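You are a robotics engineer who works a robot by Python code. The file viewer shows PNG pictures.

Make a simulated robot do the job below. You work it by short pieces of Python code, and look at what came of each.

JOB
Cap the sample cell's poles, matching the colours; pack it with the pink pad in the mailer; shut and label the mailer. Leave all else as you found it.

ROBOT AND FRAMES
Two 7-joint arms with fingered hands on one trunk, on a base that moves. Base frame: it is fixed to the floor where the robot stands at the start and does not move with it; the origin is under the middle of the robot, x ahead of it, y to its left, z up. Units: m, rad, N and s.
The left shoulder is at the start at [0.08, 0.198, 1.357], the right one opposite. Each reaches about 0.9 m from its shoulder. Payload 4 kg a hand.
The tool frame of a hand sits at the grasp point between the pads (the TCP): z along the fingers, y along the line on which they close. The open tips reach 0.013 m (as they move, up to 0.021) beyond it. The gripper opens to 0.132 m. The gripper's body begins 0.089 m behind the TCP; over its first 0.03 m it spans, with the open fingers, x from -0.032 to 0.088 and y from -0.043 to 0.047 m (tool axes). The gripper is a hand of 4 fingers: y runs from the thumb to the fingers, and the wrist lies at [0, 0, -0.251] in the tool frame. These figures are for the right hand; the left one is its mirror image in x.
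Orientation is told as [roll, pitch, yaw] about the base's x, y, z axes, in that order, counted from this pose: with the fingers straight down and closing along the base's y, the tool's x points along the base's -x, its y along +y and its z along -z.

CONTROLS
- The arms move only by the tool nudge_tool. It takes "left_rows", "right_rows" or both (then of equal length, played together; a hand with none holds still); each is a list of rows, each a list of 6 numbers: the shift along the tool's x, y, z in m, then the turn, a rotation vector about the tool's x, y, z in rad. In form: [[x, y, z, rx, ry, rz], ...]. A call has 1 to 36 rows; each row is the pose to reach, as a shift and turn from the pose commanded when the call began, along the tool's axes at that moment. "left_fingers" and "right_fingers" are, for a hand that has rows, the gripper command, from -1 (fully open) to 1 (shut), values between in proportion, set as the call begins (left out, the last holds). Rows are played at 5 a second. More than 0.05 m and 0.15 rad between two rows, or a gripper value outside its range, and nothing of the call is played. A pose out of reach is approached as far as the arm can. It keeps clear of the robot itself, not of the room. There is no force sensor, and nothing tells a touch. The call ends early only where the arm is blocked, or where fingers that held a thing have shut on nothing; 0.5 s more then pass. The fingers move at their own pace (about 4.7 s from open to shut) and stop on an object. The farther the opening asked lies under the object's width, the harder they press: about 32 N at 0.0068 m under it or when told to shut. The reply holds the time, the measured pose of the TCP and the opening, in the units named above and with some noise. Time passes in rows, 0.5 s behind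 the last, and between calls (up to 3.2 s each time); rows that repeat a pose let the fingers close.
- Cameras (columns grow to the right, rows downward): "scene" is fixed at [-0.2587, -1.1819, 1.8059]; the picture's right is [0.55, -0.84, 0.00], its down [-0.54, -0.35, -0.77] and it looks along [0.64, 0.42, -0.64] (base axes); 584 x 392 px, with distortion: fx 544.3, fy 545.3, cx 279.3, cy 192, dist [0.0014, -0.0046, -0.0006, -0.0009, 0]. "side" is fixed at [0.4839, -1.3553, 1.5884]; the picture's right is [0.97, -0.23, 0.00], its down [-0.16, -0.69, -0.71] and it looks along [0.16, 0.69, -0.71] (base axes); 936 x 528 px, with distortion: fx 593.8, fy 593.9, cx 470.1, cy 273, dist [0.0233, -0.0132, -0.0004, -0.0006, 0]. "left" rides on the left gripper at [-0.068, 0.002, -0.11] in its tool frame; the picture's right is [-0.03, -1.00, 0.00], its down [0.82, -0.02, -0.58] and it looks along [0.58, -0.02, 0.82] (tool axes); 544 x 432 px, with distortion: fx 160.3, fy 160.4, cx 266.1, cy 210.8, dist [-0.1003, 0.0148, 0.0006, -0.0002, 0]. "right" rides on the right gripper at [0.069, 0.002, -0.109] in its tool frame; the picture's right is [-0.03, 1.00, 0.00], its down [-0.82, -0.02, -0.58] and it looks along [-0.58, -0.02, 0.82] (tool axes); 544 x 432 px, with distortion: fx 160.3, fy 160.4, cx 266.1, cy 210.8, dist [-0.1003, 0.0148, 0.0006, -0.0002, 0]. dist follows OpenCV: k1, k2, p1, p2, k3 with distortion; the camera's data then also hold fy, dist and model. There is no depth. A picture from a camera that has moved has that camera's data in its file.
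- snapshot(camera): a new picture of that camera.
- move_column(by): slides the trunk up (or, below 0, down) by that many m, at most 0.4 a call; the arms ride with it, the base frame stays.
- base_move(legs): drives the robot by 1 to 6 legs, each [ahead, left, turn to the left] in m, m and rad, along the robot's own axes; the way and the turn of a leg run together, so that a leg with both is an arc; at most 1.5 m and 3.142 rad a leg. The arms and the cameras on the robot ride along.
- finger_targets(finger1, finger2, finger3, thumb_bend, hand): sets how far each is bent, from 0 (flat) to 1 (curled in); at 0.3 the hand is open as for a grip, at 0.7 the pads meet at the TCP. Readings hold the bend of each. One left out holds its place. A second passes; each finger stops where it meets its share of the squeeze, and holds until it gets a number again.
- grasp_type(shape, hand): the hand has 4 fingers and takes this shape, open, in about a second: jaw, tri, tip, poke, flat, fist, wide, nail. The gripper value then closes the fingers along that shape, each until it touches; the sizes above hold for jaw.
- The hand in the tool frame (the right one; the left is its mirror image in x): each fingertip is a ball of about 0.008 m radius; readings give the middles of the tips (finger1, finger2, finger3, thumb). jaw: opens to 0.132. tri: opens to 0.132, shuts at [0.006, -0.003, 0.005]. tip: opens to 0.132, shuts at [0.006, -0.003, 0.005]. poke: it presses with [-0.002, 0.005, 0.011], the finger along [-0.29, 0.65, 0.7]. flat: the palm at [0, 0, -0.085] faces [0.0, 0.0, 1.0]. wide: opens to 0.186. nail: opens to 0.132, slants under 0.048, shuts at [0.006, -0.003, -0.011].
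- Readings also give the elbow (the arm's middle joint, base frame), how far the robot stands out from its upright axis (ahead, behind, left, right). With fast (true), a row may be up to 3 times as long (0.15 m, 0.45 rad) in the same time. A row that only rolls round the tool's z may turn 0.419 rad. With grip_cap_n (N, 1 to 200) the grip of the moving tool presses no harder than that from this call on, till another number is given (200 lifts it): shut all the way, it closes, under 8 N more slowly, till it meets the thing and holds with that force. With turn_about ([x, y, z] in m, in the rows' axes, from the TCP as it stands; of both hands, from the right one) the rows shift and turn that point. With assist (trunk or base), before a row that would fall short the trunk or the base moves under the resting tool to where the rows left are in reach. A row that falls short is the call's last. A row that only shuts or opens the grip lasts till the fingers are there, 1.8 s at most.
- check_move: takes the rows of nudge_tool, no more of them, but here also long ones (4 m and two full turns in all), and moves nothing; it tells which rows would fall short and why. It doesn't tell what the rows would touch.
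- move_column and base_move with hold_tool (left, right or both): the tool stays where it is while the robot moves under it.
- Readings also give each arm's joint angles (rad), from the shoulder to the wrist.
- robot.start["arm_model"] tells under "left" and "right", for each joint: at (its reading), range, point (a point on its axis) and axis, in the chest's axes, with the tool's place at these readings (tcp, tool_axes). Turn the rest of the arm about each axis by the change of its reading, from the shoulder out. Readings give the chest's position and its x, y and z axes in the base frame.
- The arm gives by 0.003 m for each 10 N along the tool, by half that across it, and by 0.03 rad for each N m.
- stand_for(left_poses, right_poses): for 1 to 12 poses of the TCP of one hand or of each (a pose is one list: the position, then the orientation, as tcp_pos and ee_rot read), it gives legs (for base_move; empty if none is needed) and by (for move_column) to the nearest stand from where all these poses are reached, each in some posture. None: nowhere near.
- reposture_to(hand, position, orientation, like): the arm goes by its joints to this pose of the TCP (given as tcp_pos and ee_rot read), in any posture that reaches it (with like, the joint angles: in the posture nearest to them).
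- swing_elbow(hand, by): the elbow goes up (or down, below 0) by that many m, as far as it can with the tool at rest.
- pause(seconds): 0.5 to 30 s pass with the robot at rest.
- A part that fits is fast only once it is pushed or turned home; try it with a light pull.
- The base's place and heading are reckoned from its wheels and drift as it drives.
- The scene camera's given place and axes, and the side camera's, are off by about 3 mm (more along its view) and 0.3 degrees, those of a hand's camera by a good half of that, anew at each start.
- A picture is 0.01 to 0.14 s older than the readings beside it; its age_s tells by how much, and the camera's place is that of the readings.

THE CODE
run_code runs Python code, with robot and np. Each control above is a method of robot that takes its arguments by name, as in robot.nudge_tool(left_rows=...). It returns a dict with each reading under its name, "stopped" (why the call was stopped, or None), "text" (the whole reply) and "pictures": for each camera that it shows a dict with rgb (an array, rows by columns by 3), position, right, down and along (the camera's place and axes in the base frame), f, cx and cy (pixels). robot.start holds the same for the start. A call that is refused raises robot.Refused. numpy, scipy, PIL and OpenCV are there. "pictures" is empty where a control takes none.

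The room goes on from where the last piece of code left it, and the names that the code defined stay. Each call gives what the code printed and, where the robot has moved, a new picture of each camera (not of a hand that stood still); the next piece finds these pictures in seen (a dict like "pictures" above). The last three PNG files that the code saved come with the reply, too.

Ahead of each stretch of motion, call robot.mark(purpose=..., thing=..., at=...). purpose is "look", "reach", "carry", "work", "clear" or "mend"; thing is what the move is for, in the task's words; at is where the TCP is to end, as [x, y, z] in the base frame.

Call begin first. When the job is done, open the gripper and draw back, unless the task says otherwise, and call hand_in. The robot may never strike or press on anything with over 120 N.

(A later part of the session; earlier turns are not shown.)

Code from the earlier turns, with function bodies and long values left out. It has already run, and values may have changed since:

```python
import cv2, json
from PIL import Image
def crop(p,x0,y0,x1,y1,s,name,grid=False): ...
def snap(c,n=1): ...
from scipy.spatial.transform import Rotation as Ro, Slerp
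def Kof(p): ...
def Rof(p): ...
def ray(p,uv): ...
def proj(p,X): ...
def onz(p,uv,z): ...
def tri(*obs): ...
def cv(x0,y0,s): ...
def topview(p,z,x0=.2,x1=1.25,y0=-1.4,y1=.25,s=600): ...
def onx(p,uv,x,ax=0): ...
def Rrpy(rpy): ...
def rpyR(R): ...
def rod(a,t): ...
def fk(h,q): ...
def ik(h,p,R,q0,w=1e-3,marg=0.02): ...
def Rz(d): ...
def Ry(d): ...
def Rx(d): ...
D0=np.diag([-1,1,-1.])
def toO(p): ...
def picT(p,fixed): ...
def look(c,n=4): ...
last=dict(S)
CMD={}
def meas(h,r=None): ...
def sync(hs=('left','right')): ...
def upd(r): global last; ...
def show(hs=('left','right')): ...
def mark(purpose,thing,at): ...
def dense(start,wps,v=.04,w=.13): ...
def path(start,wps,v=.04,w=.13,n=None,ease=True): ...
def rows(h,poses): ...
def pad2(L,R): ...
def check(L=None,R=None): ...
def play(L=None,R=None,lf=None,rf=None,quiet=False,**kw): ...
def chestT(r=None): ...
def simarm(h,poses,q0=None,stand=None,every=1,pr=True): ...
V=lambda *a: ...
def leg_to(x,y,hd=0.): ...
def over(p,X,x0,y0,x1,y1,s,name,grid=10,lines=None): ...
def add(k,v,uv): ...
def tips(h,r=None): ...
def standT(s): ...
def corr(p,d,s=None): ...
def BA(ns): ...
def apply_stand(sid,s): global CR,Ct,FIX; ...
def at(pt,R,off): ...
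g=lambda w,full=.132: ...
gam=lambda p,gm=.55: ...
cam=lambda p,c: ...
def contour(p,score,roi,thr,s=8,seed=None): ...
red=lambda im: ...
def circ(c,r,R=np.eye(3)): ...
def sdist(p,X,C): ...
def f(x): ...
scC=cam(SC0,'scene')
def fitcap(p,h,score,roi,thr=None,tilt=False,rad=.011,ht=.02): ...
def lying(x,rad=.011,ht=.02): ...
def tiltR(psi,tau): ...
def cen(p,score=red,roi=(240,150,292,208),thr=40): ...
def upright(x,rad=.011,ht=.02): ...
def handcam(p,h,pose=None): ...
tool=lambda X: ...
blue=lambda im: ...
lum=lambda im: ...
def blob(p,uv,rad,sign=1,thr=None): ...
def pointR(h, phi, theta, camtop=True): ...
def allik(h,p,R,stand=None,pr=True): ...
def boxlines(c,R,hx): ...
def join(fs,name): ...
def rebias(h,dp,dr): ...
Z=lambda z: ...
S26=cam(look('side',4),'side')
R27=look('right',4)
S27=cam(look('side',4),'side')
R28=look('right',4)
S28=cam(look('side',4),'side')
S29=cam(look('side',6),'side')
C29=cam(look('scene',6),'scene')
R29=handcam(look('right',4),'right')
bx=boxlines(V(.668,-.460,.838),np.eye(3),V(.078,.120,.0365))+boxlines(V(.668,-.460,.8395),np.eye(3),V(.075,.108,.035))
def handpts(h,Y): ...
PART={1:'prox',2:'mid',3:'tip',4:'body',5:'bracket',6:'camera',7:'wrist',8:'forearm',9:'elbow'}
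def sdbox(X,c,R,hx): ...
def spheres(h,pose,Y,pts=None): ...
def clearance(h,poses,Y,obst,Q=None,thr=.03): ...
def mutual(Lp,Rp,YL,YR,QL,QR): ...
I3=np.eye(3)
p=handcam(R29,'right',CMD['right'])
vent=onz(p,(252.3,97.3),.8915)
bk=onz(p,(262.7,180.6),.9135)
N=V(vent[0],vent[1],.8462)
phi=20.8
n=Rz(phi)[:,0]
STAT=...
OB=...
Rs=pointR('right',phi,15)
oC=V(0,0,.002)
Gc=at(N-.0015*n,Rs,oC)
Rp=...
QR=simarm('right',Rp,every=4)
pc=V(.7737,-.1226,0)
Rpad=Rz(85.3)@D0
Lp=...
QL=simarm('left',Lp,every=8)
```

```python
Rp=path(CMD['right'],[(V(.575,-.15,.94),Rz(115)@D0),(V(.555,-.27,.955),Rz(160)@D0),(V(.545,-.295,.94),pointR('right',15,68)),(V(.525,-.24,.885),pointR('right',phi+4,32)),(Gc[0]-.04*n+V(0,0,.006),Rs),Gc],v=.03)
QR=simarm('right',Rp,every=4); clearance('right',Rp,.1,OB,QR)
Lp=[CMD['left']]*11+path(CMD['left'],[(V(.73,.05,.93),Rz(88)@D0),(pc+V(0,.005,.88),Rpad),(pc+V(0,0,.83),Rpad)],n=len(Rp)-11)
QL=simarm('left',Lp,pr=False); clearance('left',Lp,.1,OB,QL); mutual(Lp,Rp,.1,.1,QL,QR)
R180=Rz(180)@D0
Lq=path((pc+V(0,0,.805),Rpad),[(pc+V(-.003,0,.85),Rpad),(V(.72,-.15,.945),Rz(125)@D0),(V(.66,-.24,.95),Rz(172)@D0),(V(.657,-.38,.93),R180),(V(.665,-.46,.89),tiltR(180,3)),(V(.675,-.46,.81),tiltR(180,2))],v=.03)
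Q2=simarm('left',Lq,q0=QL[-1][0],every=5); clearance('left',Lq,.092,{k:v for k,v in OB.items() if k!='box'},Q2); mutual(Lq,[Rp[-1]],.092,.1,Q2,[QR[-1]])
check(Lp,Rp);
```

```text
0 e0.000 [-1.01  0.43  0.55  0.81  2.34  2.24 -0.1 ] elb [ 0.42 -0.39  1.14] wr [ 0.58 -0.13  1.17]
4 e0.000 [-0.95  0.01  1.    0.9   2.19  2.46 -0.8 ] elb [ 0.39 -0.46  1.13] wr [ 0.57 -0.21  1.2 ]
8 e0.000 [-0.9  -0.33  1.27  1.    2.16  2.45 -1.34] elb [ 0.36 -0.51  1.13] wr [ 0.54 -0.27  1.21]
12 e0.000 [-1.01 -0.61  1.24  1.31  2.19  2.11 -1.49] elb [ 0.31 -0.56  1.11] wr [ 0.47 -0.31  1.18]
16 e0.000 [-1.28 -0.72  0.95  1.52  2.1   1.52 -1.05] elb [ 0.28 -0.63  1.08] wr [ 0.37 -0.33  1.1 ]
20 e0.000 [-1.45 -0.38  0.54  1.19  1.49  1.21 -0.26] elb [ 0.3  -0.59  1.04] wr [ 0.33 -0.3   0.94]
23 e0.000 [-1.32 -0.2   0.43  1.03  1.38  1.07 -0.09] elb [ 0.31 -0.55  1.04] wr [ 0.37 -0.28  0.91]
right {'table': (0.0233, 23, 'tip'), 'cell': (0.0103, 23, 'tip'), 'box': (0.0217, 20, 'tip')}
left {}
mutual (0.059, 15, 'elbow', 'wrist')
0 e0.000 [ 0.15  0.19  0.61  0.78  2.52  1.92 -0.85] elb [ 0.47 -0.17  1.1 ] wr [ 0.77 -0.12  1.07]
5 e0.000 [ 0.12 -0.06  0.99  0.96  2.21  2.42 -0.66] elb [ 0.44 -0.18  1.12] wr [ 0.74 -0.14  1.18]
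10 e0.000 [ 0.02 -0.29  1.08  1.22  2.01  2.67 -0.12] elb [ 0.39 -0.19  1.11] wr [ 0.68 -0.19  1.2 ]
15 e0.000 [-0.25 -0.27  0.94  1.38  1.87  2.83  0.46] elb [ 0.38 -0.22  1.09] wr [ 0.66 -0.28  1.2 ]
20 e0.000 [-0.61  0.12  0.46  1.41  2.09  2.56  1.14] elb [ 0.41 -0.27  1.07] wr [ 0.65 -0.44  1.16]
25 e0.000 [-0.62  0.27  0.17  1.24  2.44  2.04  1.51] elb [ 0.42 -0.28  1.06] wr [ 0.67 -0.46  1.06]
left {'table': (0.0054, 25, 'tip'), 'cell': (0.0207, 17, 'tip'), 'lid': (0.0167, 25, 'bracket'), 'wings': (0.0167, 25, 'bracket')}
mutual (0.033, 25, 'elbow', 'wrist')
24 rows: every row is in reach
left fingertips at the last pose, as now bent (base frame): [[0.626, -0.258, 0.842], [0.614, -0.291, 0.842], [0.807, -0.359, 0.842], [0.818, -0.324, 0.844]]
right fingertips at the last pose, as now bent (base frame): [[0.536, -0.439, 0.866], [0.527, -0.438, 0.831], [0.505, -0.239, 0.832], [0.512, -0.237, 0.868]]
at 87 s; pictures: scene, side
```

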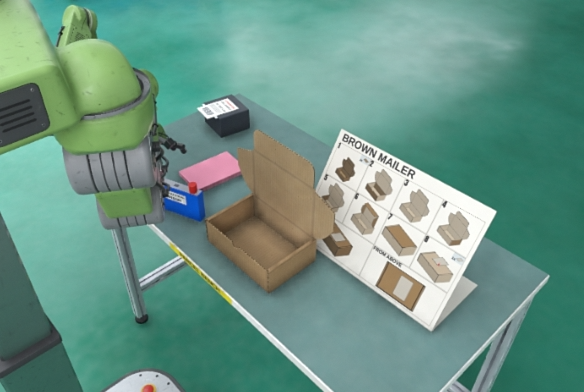

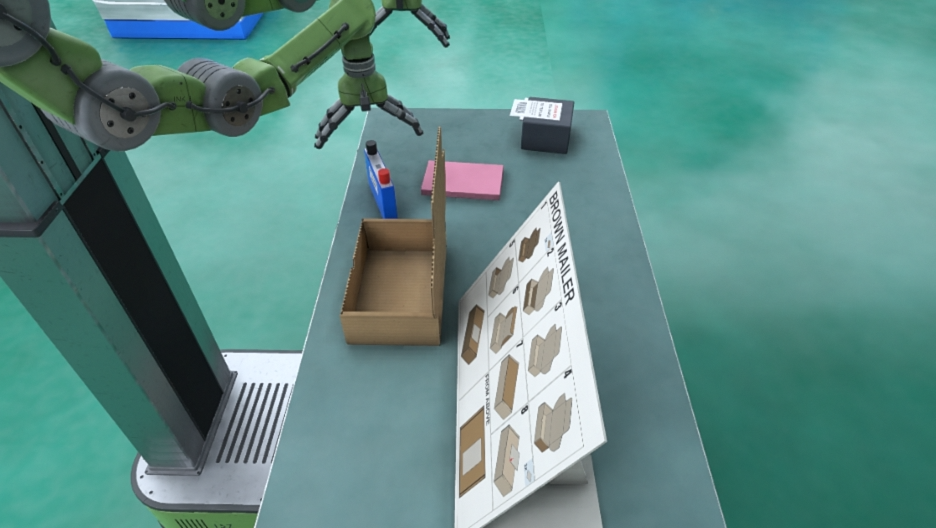

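```python
pg=pc+.012*Rz(85.3)[:,0]
Lp=[CMD['left']]*11+path(CMD['left'],[(V(.73,.05,.93),Rz(88)@D0),(pg+V(0,.005,.875),Rpad),(pg+V(0,0,.825),Rpad)],n=len(Rp)-11)
mark('reach','pink pad',pg+V(0,0,.805))
play(Lp,Rp,rf=g(.174,.186),grip_cap_n=200); print(last['right_fingertips'])
L30=handcam(look('left',4),'left',CMD['left']);R30=handcam(look('right',4),'right',CMD['right'])
padl=boxlines(pc+V(0,0,.8073),Rz(-4.7),V(.085,.055,.0062))
over(L30,list(tips('left')),70,90,470,300,3,'a.png',lines=padl)
over(R30,list(tips('right')),70,60,470,300,3,'b.png',lines=boxlines(N,Rz(phi),V(.013,.074,.045)))
```

```text
t 92.4 stopped None
left [ 0.7733 -0.1089  0.8262] rpy [ 0.1 -0.2 85.3] err [-0.0013  0.0018  0.0012] [ 0.2  0.1 -0. ] w 0.1855 q [ 0.18  0.2   0.6   0.8   2.5   1.95 -0.9 ] elb [ 0.47  -0.165  1.103]
right [ 0.6016 -0.196   0.8445] rpy [  -1.5   74.6 -160.6] err [ 0.0003 -0.0006 -0.0022] [0.2 0.5 0.1] w 0.1754 q [-1.32 -0.18  0.39  1.05  1.38  1.07 -0.09] elb [ 0.306 -0.556  1.037]
[[0.0171, 0.0947, -0.0073], [-0.0178, 0.0955, -0.0087], [-0.0186, -0.0951, -0.009], [0.0187, -0.0957, -0.0096]]
at 92 s; pictures: scene, right, left, side, a.png, b.png
```

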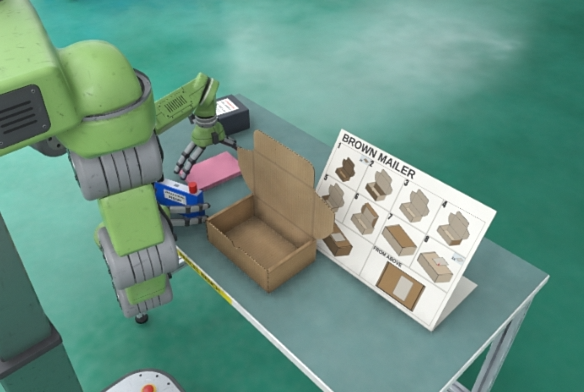

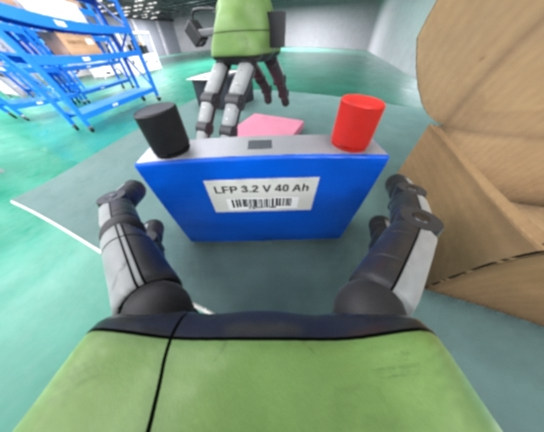

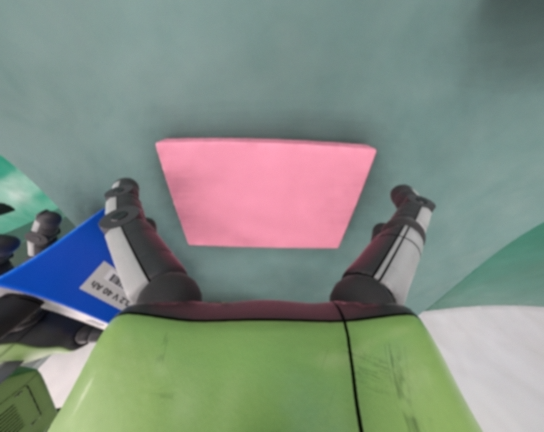

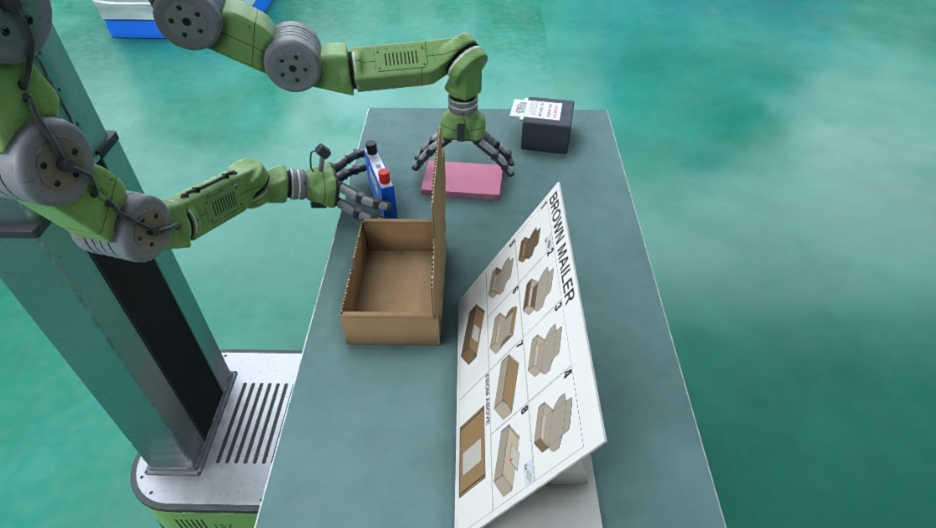

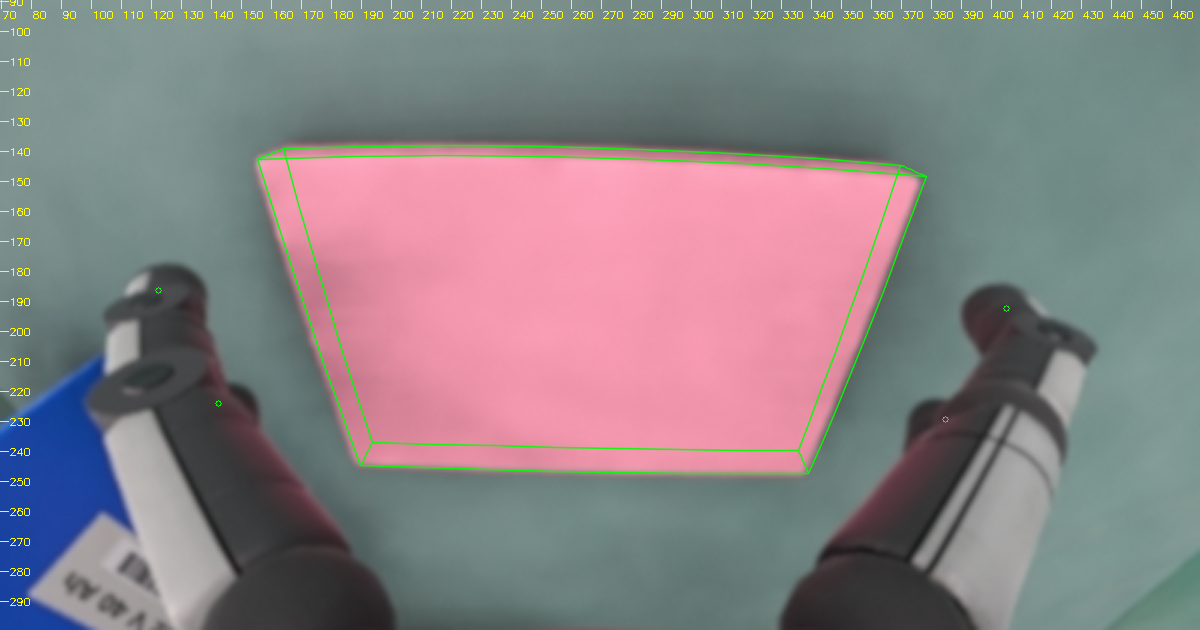

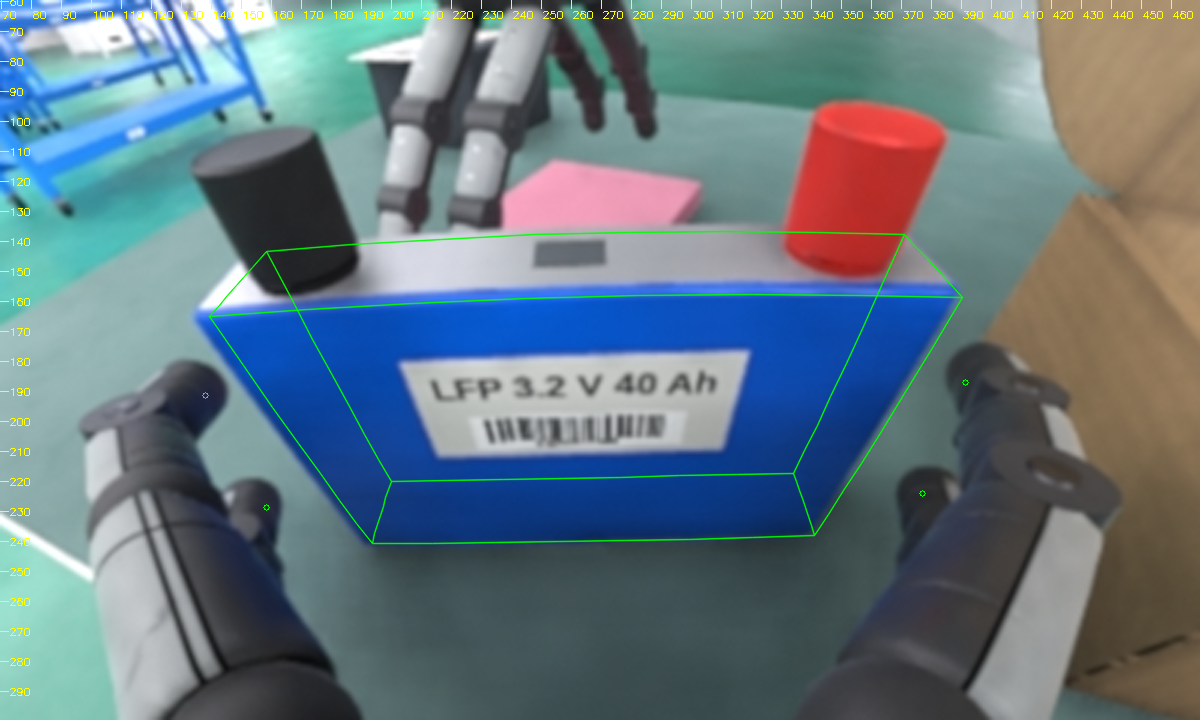

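```python
pg=pg+V(-.0008,0,0)
play([(pg+V(0,0,z),Rpad) for z in(.818,.81,.806,.8042)],quiet=True)
play([CMD['left']]*2,lf=1,grip_cap_n=10); print(last['left_fingertips'])
L31=handcam(look('left',4),'left',CMD['left'])
over(L31,list(tips('left')),70,90,470,300,3,'a.png',lines=padl)
over(cam(look('side'),'side'),list(tips('left')),400,110,530,215,8,'b.png')
```

```text
t 95.0 stopped None
left [ 0.7737 -0.1091  0.8056] rpy [ 0.2 -0.2 85.3] err [-0.0002  0.0016  0.0014] [ 0.2  0.2 -0. ] w 0.1694 q [ 0.18  0.24  0.54  0.77  2.54  1.87 -0.86] elb [ 0.475 -0.164  1.104]
[[-0.018, 0.0914, -0.0076], [0.0176, 0.093, -0.0058], [0.0179, -0.0921, -0.007], [-0.0187, -0.0912, -0.0064]]
at 95 s; pictures: scene, left, side, a.png, b.png
```

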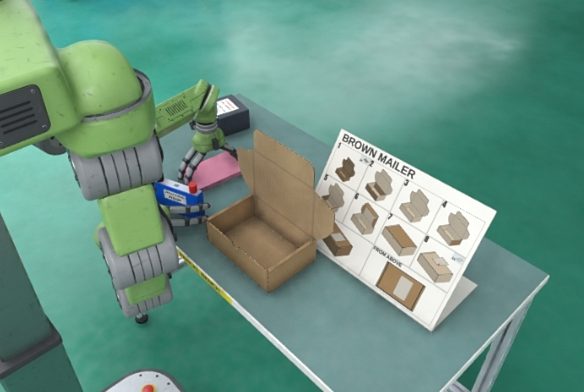

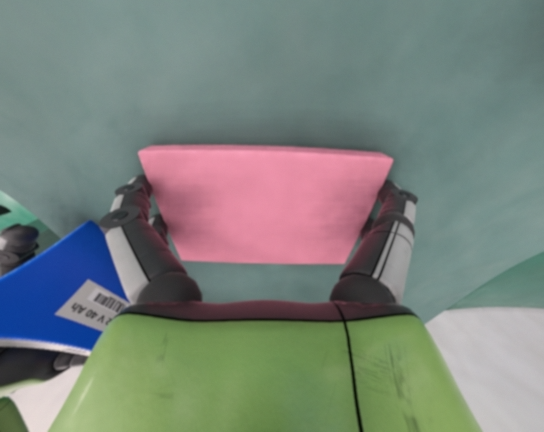

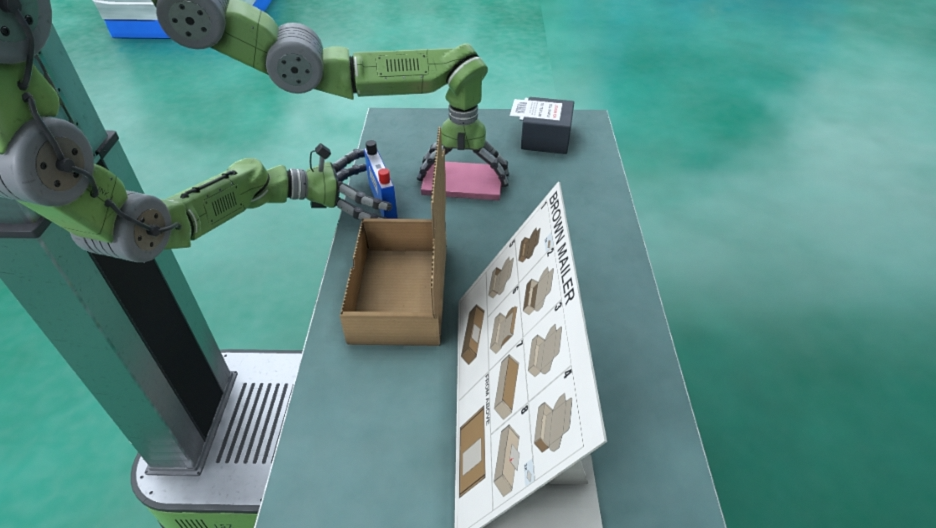

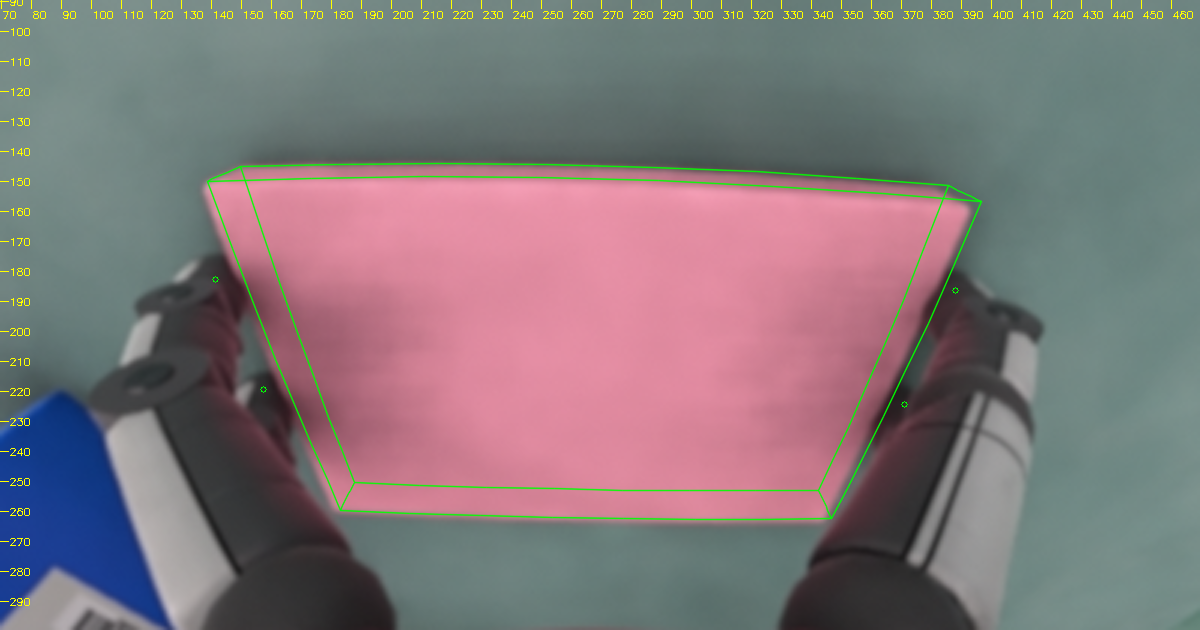

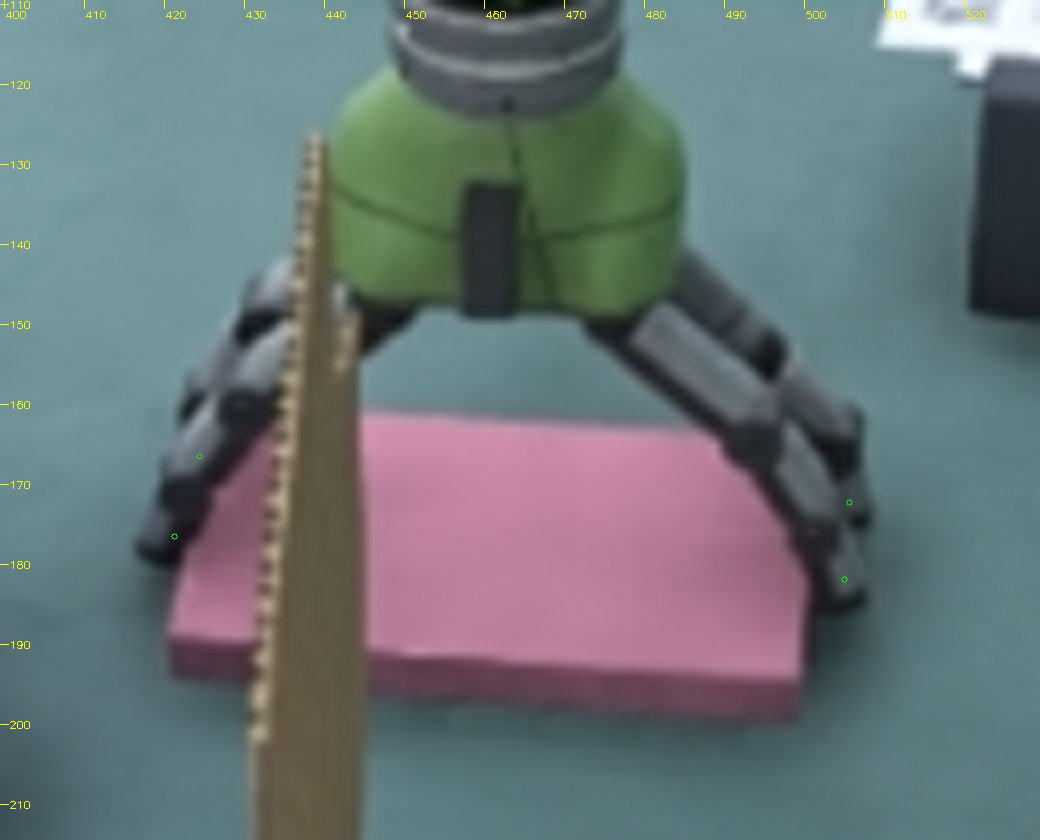

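```python
p0=CMD['left'][0]
Lq=[(p0+V(0,0,z),Rpad) for z in(.004,.012)]
Lq+=path(Lq[-1],[(pg+V(-.005,0,.865),Rz(88)@D0),(V(.725,-.13,.94),Rz(125)@D0),(V(.658,-.205,.943),Rz(174)@D0),(V(.655,-.36,.935),R180),(V(.660,-.46,.90),R180)],v=.028)
Q2=simarm('left',Lq,every=5); clearance('left',Lq,.092,OB,Q2); mutual(Lq,[CMD['right']],.092,.1,Q2,simarm('right',[CMD['right']],pr=False))
grid=np.array([(x,y,z) for x in np.linspace(-.0425,.0675,8) for y in np.linspace(-.085,.085,12) for z in(-.009,.003)])
print({k:round(min(sdbox(ps[0]+grid@ps[1].T,*OB[k]).min() for ps in Lq),3) for k in('cell','lid','wings','box')})
r=check(Lq+[(V(.668,-.46,.81),R180)])
if 'every row is in reach' in r['text']:
    mark('carry','pink pad',V(.668,-.46,.808))
    play(Lq)
    L32=handcam(look('left',4),'left',CMD['left'])
    over(L32,list(tips('left')),70,60,470,300,3,'a.png',lines=bx)
```

```text
0 e0.000 [ 0.18  0.24  0.54  0.77  2.54  1.88 -0.86] elb [ 0.47 -0.16  1.1 ] wr [ 0.77 -0.11  1.06]
5 e0.000 [ 0.18  0.08  0.81  0.9   2.34  2.24 -0.83] elb [ 0.46 -0.17  1.12] wr [ 0.76 -0.11  1.15]
10 e0.000 [ 0.14 -0.16  1.01  1.11  2.11  2.56 -0.39] elb [ 0.42 -0.18  1.11] wr [ 0.71 -0.14  1.19]
15 e0.000 [-0.01 -0.34  0.98  1.39  1.93  2.76  0.22] elb [ 0.37 -0.2   1.09] wr [ 0.66 -0.2   1.19]
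20 e0.000 [-0.36 -0.18  0.8   1.43  1.88  2.82  0.64] elb [ 0.39 -0.23  1.08] wr [ 0.66 -0.33  1.19]
25 e0.000 [-0.61  0.17  0.41  1.38  2.11  2.56  1.15] elb [ 0.42 -0.28  1.07] wr [ 0.66 -0.45  1.16]
26 e0.000 [-0.63  0.19  0.38  1.37  2.13  2.53  1.19] elb [ 0.42 -0.29  1.07] wr [ 0.66 -0.46  1.15]
left {'table': (0.0042, 0, 'tip'), 'cell': (0.0194, 21, 'tip'), 'box': (0.0225, 26, 'tip'), 'lid': (0.028, 26, 'bracket'), 'wings': (0.028, 26, 'bracket')}
mutual (0.043, 23, 'elbow', 'wrist')
{'cell': np.float64(0.021), 'lid': np.float64(0.015), 'wings': np.float64(0.015), 'box': np.float64(0.023)}
28 rows: every row is in reach
left fingertips at the last pose, as now bent (base frame): [[0.489, -0.693, 0.817], [0.523, -0.703, 0.816], [0.57, -0.524, 0.817], [0.534, -0.515, 0.816]]
t 100.9 stopped None
left [ 0.661  -0.4602  0.9002] rpy [ -0.2   0.1 179.8] err [ 0.001  -0.0002  0.0002] [ 0.2 -0.1 -0.2] w 0.1693 q [-0.62  0.06  0.66  1.17  2.21  2.42  1.26] elb [ 0.416 -0.284  1.093]
at 101 s; pictures: scene, left, side, a.png
```

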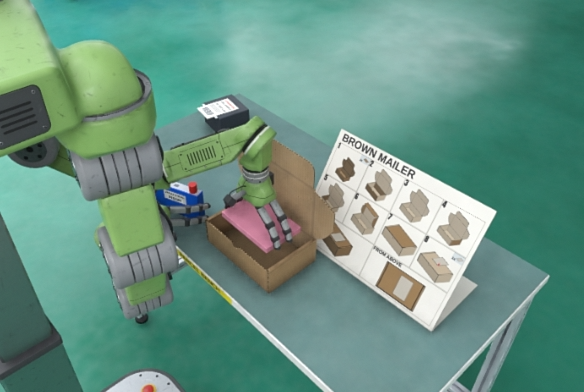

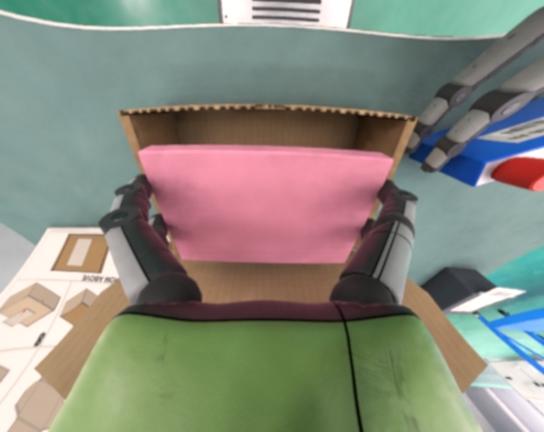

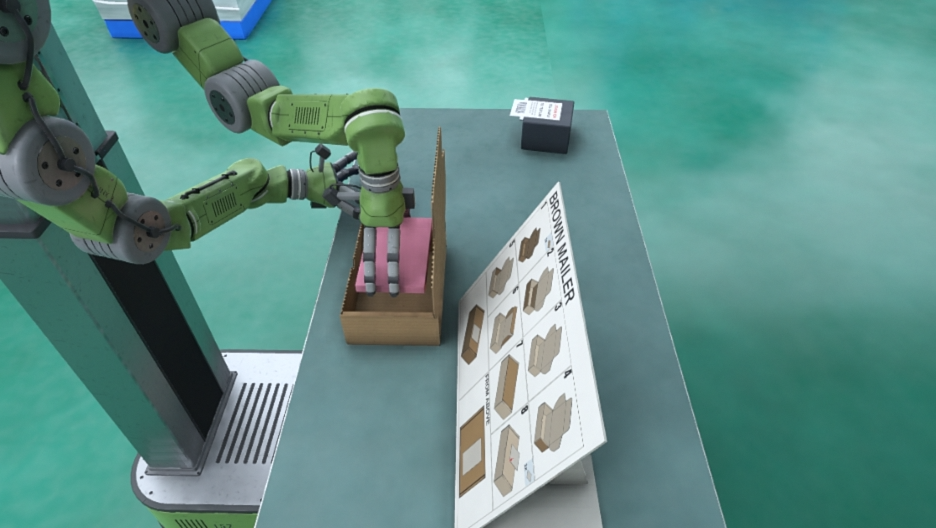

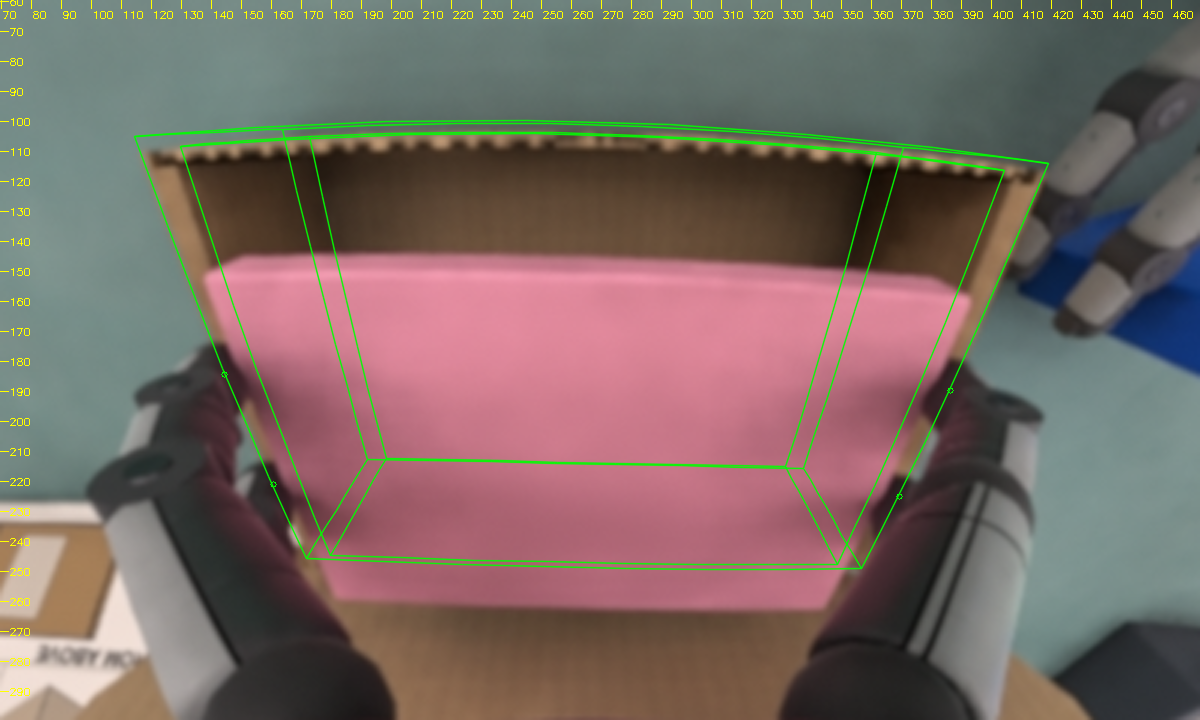

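```python
Lq=path(CMD['left'],[(V(.668,-.46,.86),R180),(V(.6695,-.46,.812),R180)],v=.02)+[(V(.6695,-.46,z),R180) for z in(.809,.8075)]
play(Lq)
mark('clear','pink pad',V(.66,-.46,.93))
play([CMD['left']],lf=g(.179,.186)); print(last['left_fingertips'])
def planeview(p,o_,ex,ey,w,h,s,name):
    U,W_=np.meshgrid(np.arange(w[0],w[1],1/s),np.arange(h[1],h[0],-1/s)); X=o_+U.reshape(-1,1)*ex+W_.reshape(-1,1)*ey
    uv=proj(p,X).reshape(U.shape+(2,)).astype(np.float32); im=cv2.remap(p['rgb'],uv[...,0],uv[...,1],cv2.INTER_CUBIC)
    for u in np.arange(np.ceil(w[0]*50)/50,w[1],.02):
        x=int((u-w[0])*s); cv2.putText(im,'%d'%round(u*1000),(x-8,12),0,.35,(255,255,0),1)
        for v in np.arange(np.ceil(h[0]*50)/50,h[1],.02):
            y=int((h[1]-v)*s); cv2.circle(im,(x,y),1,(255,255,0),-1); cv2.putText(im,'%d'%round(v*1000),(0,y+4),0,.35,(255,255,0),1)
    Image.fromarray(im).save(name)
planeview(scC,V(.7435,-.46,.876),V(0,-1,0),V(0,0,1),(-.2,.2),(-.03,.24),3000,'a.png')
```

```text
t 102.9 stopped None
left [ 0.6705 -0.4595  0.8086] rpy [ -0.1   0.1 179.8] err [0.001  0.0005 0.0011] [ 0.1 -0.1 -0.2] w 0.1693 q [-0.61  0.18  0.38  1.09  2.46  2.03  1.5 ] elb [ 0.417 -0.283  1.074]
t 104.2 stopped None
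left [ 0.6696 -0.46    0.8074] rpy [ -0.1   0.1 179.8] err [ 0.0001  0.     -0.0001] [ 0.1 -0.1 -0.2] w 0.1793 q [-0.61  0.18  0.38  1.09  2.47  2.02  1.5 ] elb [ 0.417 -0.283  1.074]
[[-0.0185, 0.0979, -0.0099], [0.0183, 0.0971, -0.0091], [0.0182, -0.0973, -0.0102], [-0.0197, -0.0968, -0.0104]]
at 104 s; pictures: scene, left, side, a.png
```

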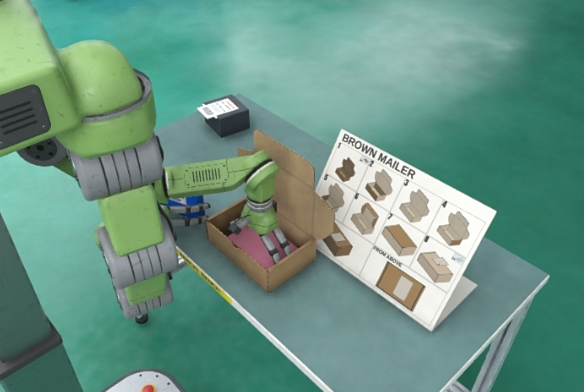

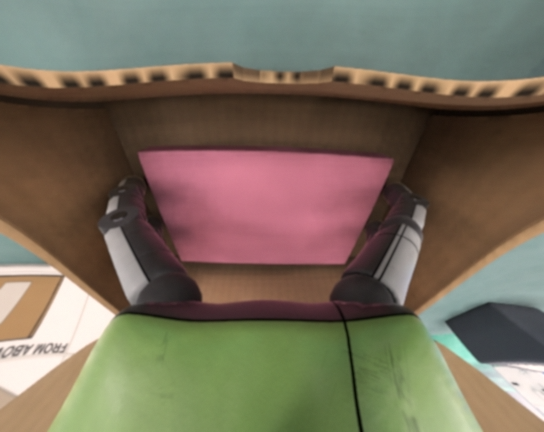

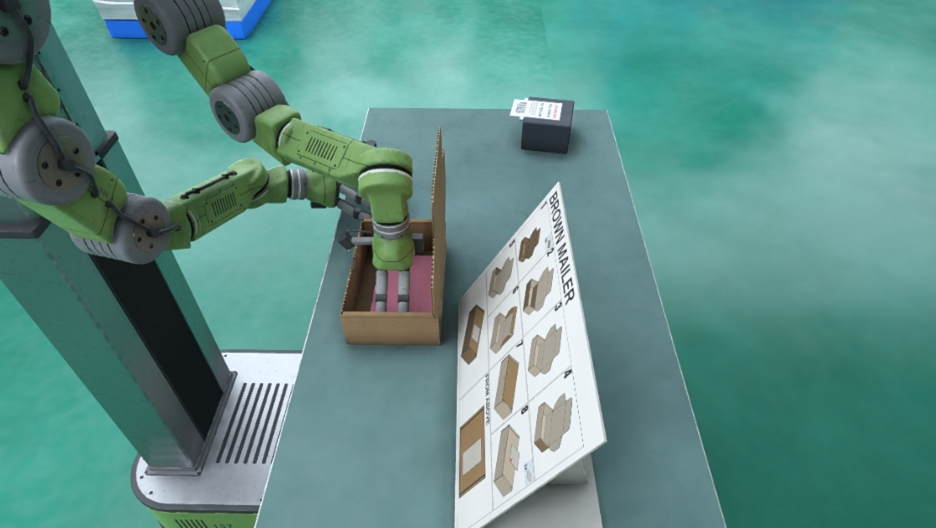

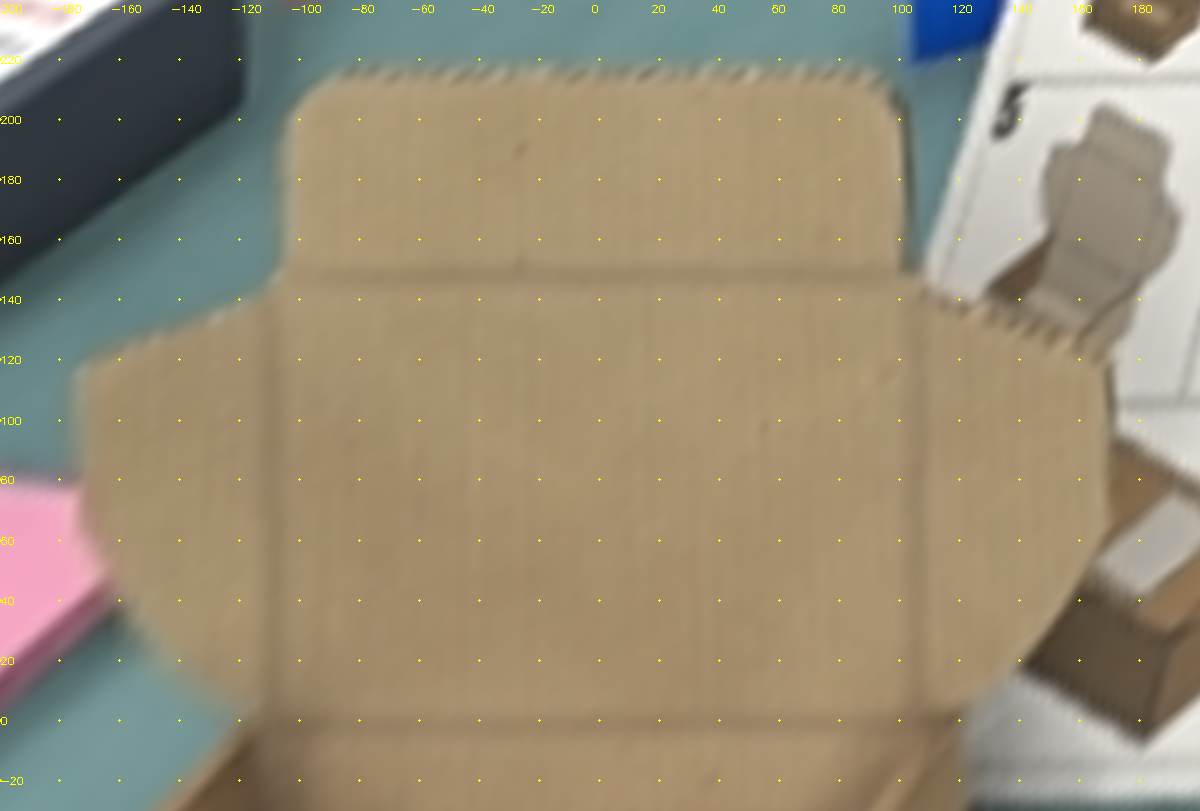

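```python
def jpath(h,q0,q1,n=12):
    c,Rc=chestT(); out=[]
    for t in np.linspace(0,1,n+1)[1:]:
        p,R,_=fk(h,q0*(1-t)+q1*t); out.append((c+Rc@p,Ro.from_matrix(Rc@R).as_matrix()))
    return out
BX=V(.671,-.46,.838); HX=.7472; HZ=.875
OB.update(box=(BX,I3,V(.078,.12,.0365)),lid=(V(HX,-.46,.98),I3,V(.002,.107,.11)),wings=(V(HX,-.46,.945),I3,V(.002,.172,.065)))
WALLS={'wF':(BX+V(-.0765,0,0),I3,V(.0015,.12,.0365)),'wB':(BX+V(.0765,0,0),I3,V(.0015,.12,.0365)),'wL':(BX+V(0,.115,0),I3,V(.078,.005,.0365)),'wR':(BX+V(0,-.115,0),I3,V(.078,.005,.0365))}
OBW=dict(STAT,**WALLS,lid=OB['lid'],wings=OB['wings'])
def wingpose(h,ang,tau=40,back=0.,w=.040,s=.098):
    sg=1 if h=='left' else -1; psi=sg*(90+ang); rad=Rz(psi)[:,0]
    R=pointR(h,psi+180,90-tau,False); pt=V(HX,-.46+sg*.1085,HZ+s)+w*rad-back*R[:,2]
    return at(pt,R,V(0,0,.005))
Lq=path(CMD['left'],[(V(.668,-.46,.87),R180),(V(.66,-.44,.925),R180),(V(.655,-.30,.975),tiltR(155,8)),(V(.70,-.225,1.02),tiltR(105,25)),wingpose('left',0,back=.075)],v=.035)
QL=simarm('left',Lq,every=4); clearance('left',Lq,.097,dict(OBW,cell=OB['cell']),QL); mutual(Lq,[CMD['right']],.097,.1,QL,simarm('right',[CMD['right']],pr=False))
Q=simarm('left',[wingpose('left',a) for a in range(0,135,15)],q0=QL[-1][0],every=2)
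Rpl=pointR('right',0,75,False)
CP=V(.6915,-.46,.8295)   # cell's middle in the box
offc=Rs.T@(N-Gc[0]); Gp=at(CP,Rpl,offc); print(offc,Gp[0])
up=(Gc[0]+V(-.045,-.05,.07),pointR('right',phi,22)); above=(Gp[0]+V(-.03,0,.085),Rpl)
Qs=simarm('right',[Gc,up],pr=False); qa=simarm('right',[above],q0=V(-.35,-.2,.6,1.4,2.3,2.1,1.2))[0][0]
J=jpath('right',Qs[-1][0],qa,8)
for j in J: print(j[0],j[1][:,2],j[1][:,0])
```

```text
0 e0.000 [-0.61  0.16  0.42  1.11  2.43  2.09  1.47] elb [ 0.42 -0.28  1.07] wr [ 0.67 -0.46  1.07]
4 e0.000 [-0.56 -0.1   0.89  1.19  2.1   2.56  1.03] elb [ 0.4  -0.27  1.1 ] wr [ 0.65 -0.42  1.19]
8 e0.000 [-0.24 -0.5   1.19  1.4   2.18  2.53  0.34] elb [ 0.35 -0.21  1.11] wr [ 0.62 -0.28  1.23]
12 e0.000 [ 0.07 -0.53  1.3   1.32  2.44  2.52 -0.32] elb [ 0.35 -0.19  1.12] wr [ 0.63 -0.17  1.24]
16 e0.000 [ 0.23 -0.28  1.33  0.96  2.64  2.62 -0.89] elb [ 0.41 -0.17  1.15] wr [ 0.69 -0.11  1.24]
19 e0.000 [ 0.22 -0.02  1.16  0.78  2.82  2.61 -1.  ] elb [ 0.46 -0.16  1.16] wr [ 0.75 -0.1   1.23]
left {'table': (0.0231, 0, 'tip'), 'wL': (0.005, 1, 'tip'), 'wR': (0.005, 0, 'tip'), 'lid': (0.0178, 0, 'wrist'), 'wings': (0.0208, 0, 'bracket')}
mutual (0.045, 0, 'elbow', 'wrist')
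0 e0.000 [ 0.11  0.3   0.23  1.49  2.84  2.6  -0.85] elb [ 0.46 -0.18  1.07] wr [ 0.75 -0.15  1.17]
1 e0.013 [ 0.1   0.39 -0.21  1.96  2.84  2.52 -0.51] elb [ 0.42 -0.19  1.05] wr [ 0.7  -0.16  1.18]
2 e0.020 [ 0.03  0.27 -0.21  2.16  2.84  2.34 -0.12] elb [ 0.39 -0.2   1.03] wr [ 0.65 -0.19  1.19]
3 e0.013 [-0.06  0.14 -0.21  2.3   2.84  2.08  0.31] elb [ 0.34 -0.2   1.02] wr [ 0.6  -0.22  1.18]
4 e0.000 [-0.18  0.04 -0.22  2.38  2.77  1.85  0.71] elb [ 0.31 -0.2   1.02] wr [ 0.57 -0.25  1.17]
6 e0.000 [-0.56  0.07 -0.22  2.34  2.18  1.91  1.4 ] elb [ 0.31 -0.21  1.02] wr [ 0.54 -0.35  1.17]
8 e0.000 [-0.75  0.31 -0.24  2.07  1.61  2.31  1.71] elb [ 0.37 -0.27  1.04] wr [ 0.57 -0.45  1.17]
[ 0.0004 -0.      0.0034] [ 0.691  -0.46    0.8329]
0 e0.000 [-0.42 -0.36  0.75  1.63  2.24  2.22  1.16] elb [ 0.33 -0.58  1.06] wr [ 0.6  -0.46  1.16]
[ 0.593  -0.2832  0.9124] [ 0.871   0.1652 -0.4626] [ 0.4904 -0.2371  0.8386]
[ 0.6194 -0.3209  0.9069] [ 0.8302  0.0246 -0.5569] [ 0.4589 -0.5973  0.6577]
[ 0.637  -0.356   0.9015] [ 0.754  -0.0814 -0.6518] [ 0.2698 -0.8663  0.4203]
[ 0.6475 -0.3866  0.8976] [ 0.6542 -0.1461 -0.7421] [-0.0278 -0.9851  0.1694]
[ 0.6534 -0.412   0.8964] [ 0.5436 -0.167  -0.8226] [-0.3647 -0.9297 -0.0523]
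[ 0.6565 -0.4321  0.8989] [ 0.4343 -0.1457 -0.8889] [-0.6685 -0.7135 -0.2097]
[ 0.6586 -0.4477  0.9058] [ 0.3368 -0.0874 -0.9375] [-0.8804 -0.3822 -0.2807]
[ 0.661  -0.46    0.9179] [ 0.2588  0.     -0.9659] [-0.9659  0.     -0.2588]
at 104 s; pictures: none, as the robot has not moved
```

```python
WP=lambda h,ang,back=0.:wingpose(h,ang,28,back,.037,.096)
Lq=path((V(.6695,-.46,.84),R180),[(V(.668,-.46,.875),R180),(V(.66,-.44,.925),R180),(V(.655,-.30,.975),tiltR(155,6)),(V(.70,-.235,1.03),tiltR(105,20)),WP('left',0,.08)],v=.035)
QL=simarm('left',Lq,every=6); clearance('left',Lq,.09,dict(OBW,cell=OB['cell']),QL)
Q=simarm('left',[WP('left',a) for a in range(0,135,15)],q0=QL[-1][0],every=1)
r=check(Lq+[WP('left',a) for a in range(0,135,15)])
if 'every row is in reach' in r['text']:
    mark('reach','sample cell',Gc[0])
    play([(V(.6695,-.46,z),R180) for z in(.813,.825,.84)],[(Gc[0]+V(0,.001,.001),Rs)],rf=1,quiet=True)
    mark('clear','pink pad',Lq[-1][0])
    play(Lq,lf=g(.04,.186)); show(['right']); print(last['left_fingertips'],last['right_fingertips'])
    L33=handcam(look('left',4),'left',CMD['left']);R33=handcam(look('right',4),'right',CMD['right'])
    over(R33,list(tips('right')),70,60,470,300,3,'b.png',lines=boxlines(N,Rz(phi),V(.013,.074,.045)))
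    over(cam(look('side'),'side'),list(tips('right')),310,120,430,230,8,'a.png')
```

```text
0 e0.000 [-0.61  0.13  0.51  1.13  2.35  2.22  1.39] elb [ 0.42 -0.28  1.08] wr [ 0.67 -0.46  1.11]
6 e0.000 [-0.33 -0.41  1.17  1.29  2.1   2.58  0.52] elb [ 0.36 -0.22  1.11] wr [ 0.64 -0.32  1.22]
12 e0.000 [ 0.04 -0.52  1.41  1.2   2.37  2.57 -0.41] elb [ 0.36 -0.2   1.14] wr [ 0.65 -0.18  1.26]
18 e0.000 [ 0.09 -0.06  1.33  0.72  2.6   2.62 -0.95] elb [ 0.46 -0.18  1.18] wr [ 0.75 -0.16  1.27]
left {'wL': (0.012, 0, 'tip'), 'wR': (0.012, 0, 'tip'), 'lid': (0.0195, 0, 'wrist'), 'wings': (0.0211, 0, 'bracket')}
0 e0.000 [ 0.01 -0.08  1.13  0.82  2.79  2.33 -0.73] elb [ 0.45 -0.2   1.14] wr [ 0.75 -0.19  1.2 ]
1 e0.000 [-0.   -0.24  1.14  1.04  2.83  2.22 -0.39] elb [ 0.41 -0.2   1.12] wr [ 0.71 -0.2   1.2 ]
2 e0.000 [-0.05 -0.37  1.13  1.23  2.83  2.1  -0.03] elb [ 0.38 -0.2   1.11] wr [ 0.67 -0.22  1.2 ]
3 e0.000 [-0.12 -0.47  1.1   1.38  2.78  1.99  0.33] elb [ 0.35 -0.2   1.1 ] wr [ 0.64 -0.24  1.2 ]
4 e0.000 [-0.23 -0.51  1.07  1.49  2.66  1.91  0.69] elb [ 0.33 -0.21  1.09] wr [ 0.61 -0.27  1.2 ]
5 e0.000 [-0.36 -0.51  1.05  1.52  2.48  1.91  1.04] elb [ 0.33 -0.21  1.09] wr [ 0.6  -0.31  1.2 ]
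6 e0.000 [-0.48 -0.46  1.03  1.49  2.28  1.97  1.35] elb [ 0.33 -0.22  1.09] wr [ 0.59 -0.35  1.2 ]
7 e0.000 [-0.58 -0.37  1.02  1.39  2.08  2.08  1.59] elb [ 0.35 -0.24  1.09] wr [ 0.6  -0.39  1.2 ]
8 e0.000 [-0.63 -0.25  1.01  1.25  1.9   2.22  1.79] elb [ 0.38 -0.26  1.1 ] wr [ 0.61 -0.43  1.2 ]
28 rows: every row is in reach
left fingertips at the last pose, as now bent (base frame): [[0.601, -0.634, 0.976], [0.632, -0.624, 0.992], [0.58, -0.436, 0.993], [0.548, -0.446, 0.976]]
t 109.5 stopped None
left [ 0.7464 -0.2753  1.0475] rpy [ 0.1 27.8 89.6] err [-0.0008 -0.0007  0.0014] [ 0.2  0.  -0.4] w 0.0401 q [ 0.09 -0.06  1.32  0.74  2.58  2.64 -0.97] elb [ 0.454 -0.181  1.176]
t 109.5 stopped None
right [ 0.6018 -0.1973  0.847 ] rpy [  -1.6   74.7 -160.6] err [ 0.0005 -0.0029 -0.0007] [0.3 0.4 0.1] w 0.1437 q [-1.32 -0.16  0.33  1.1   1.4   1.07 -0.11] elb [ 0.305 -0.557  1.038]
[[-0.0186, 0.0284, 0.0047], [0.0182, 0.0279, 0.005], [0.0179, -0.0281, 0.0055], [-0.019, -0.028, 0.0045]] [[0.0182, 0.0779, 0.0015], [-0.0174, 0.0785, 0.0027], [-0.0176, -0.0796, 0.0007], [0.0194, -0.0815, 0.0]]
at 110 s; pictures: scene, right, left, side, b.png, a.png
```

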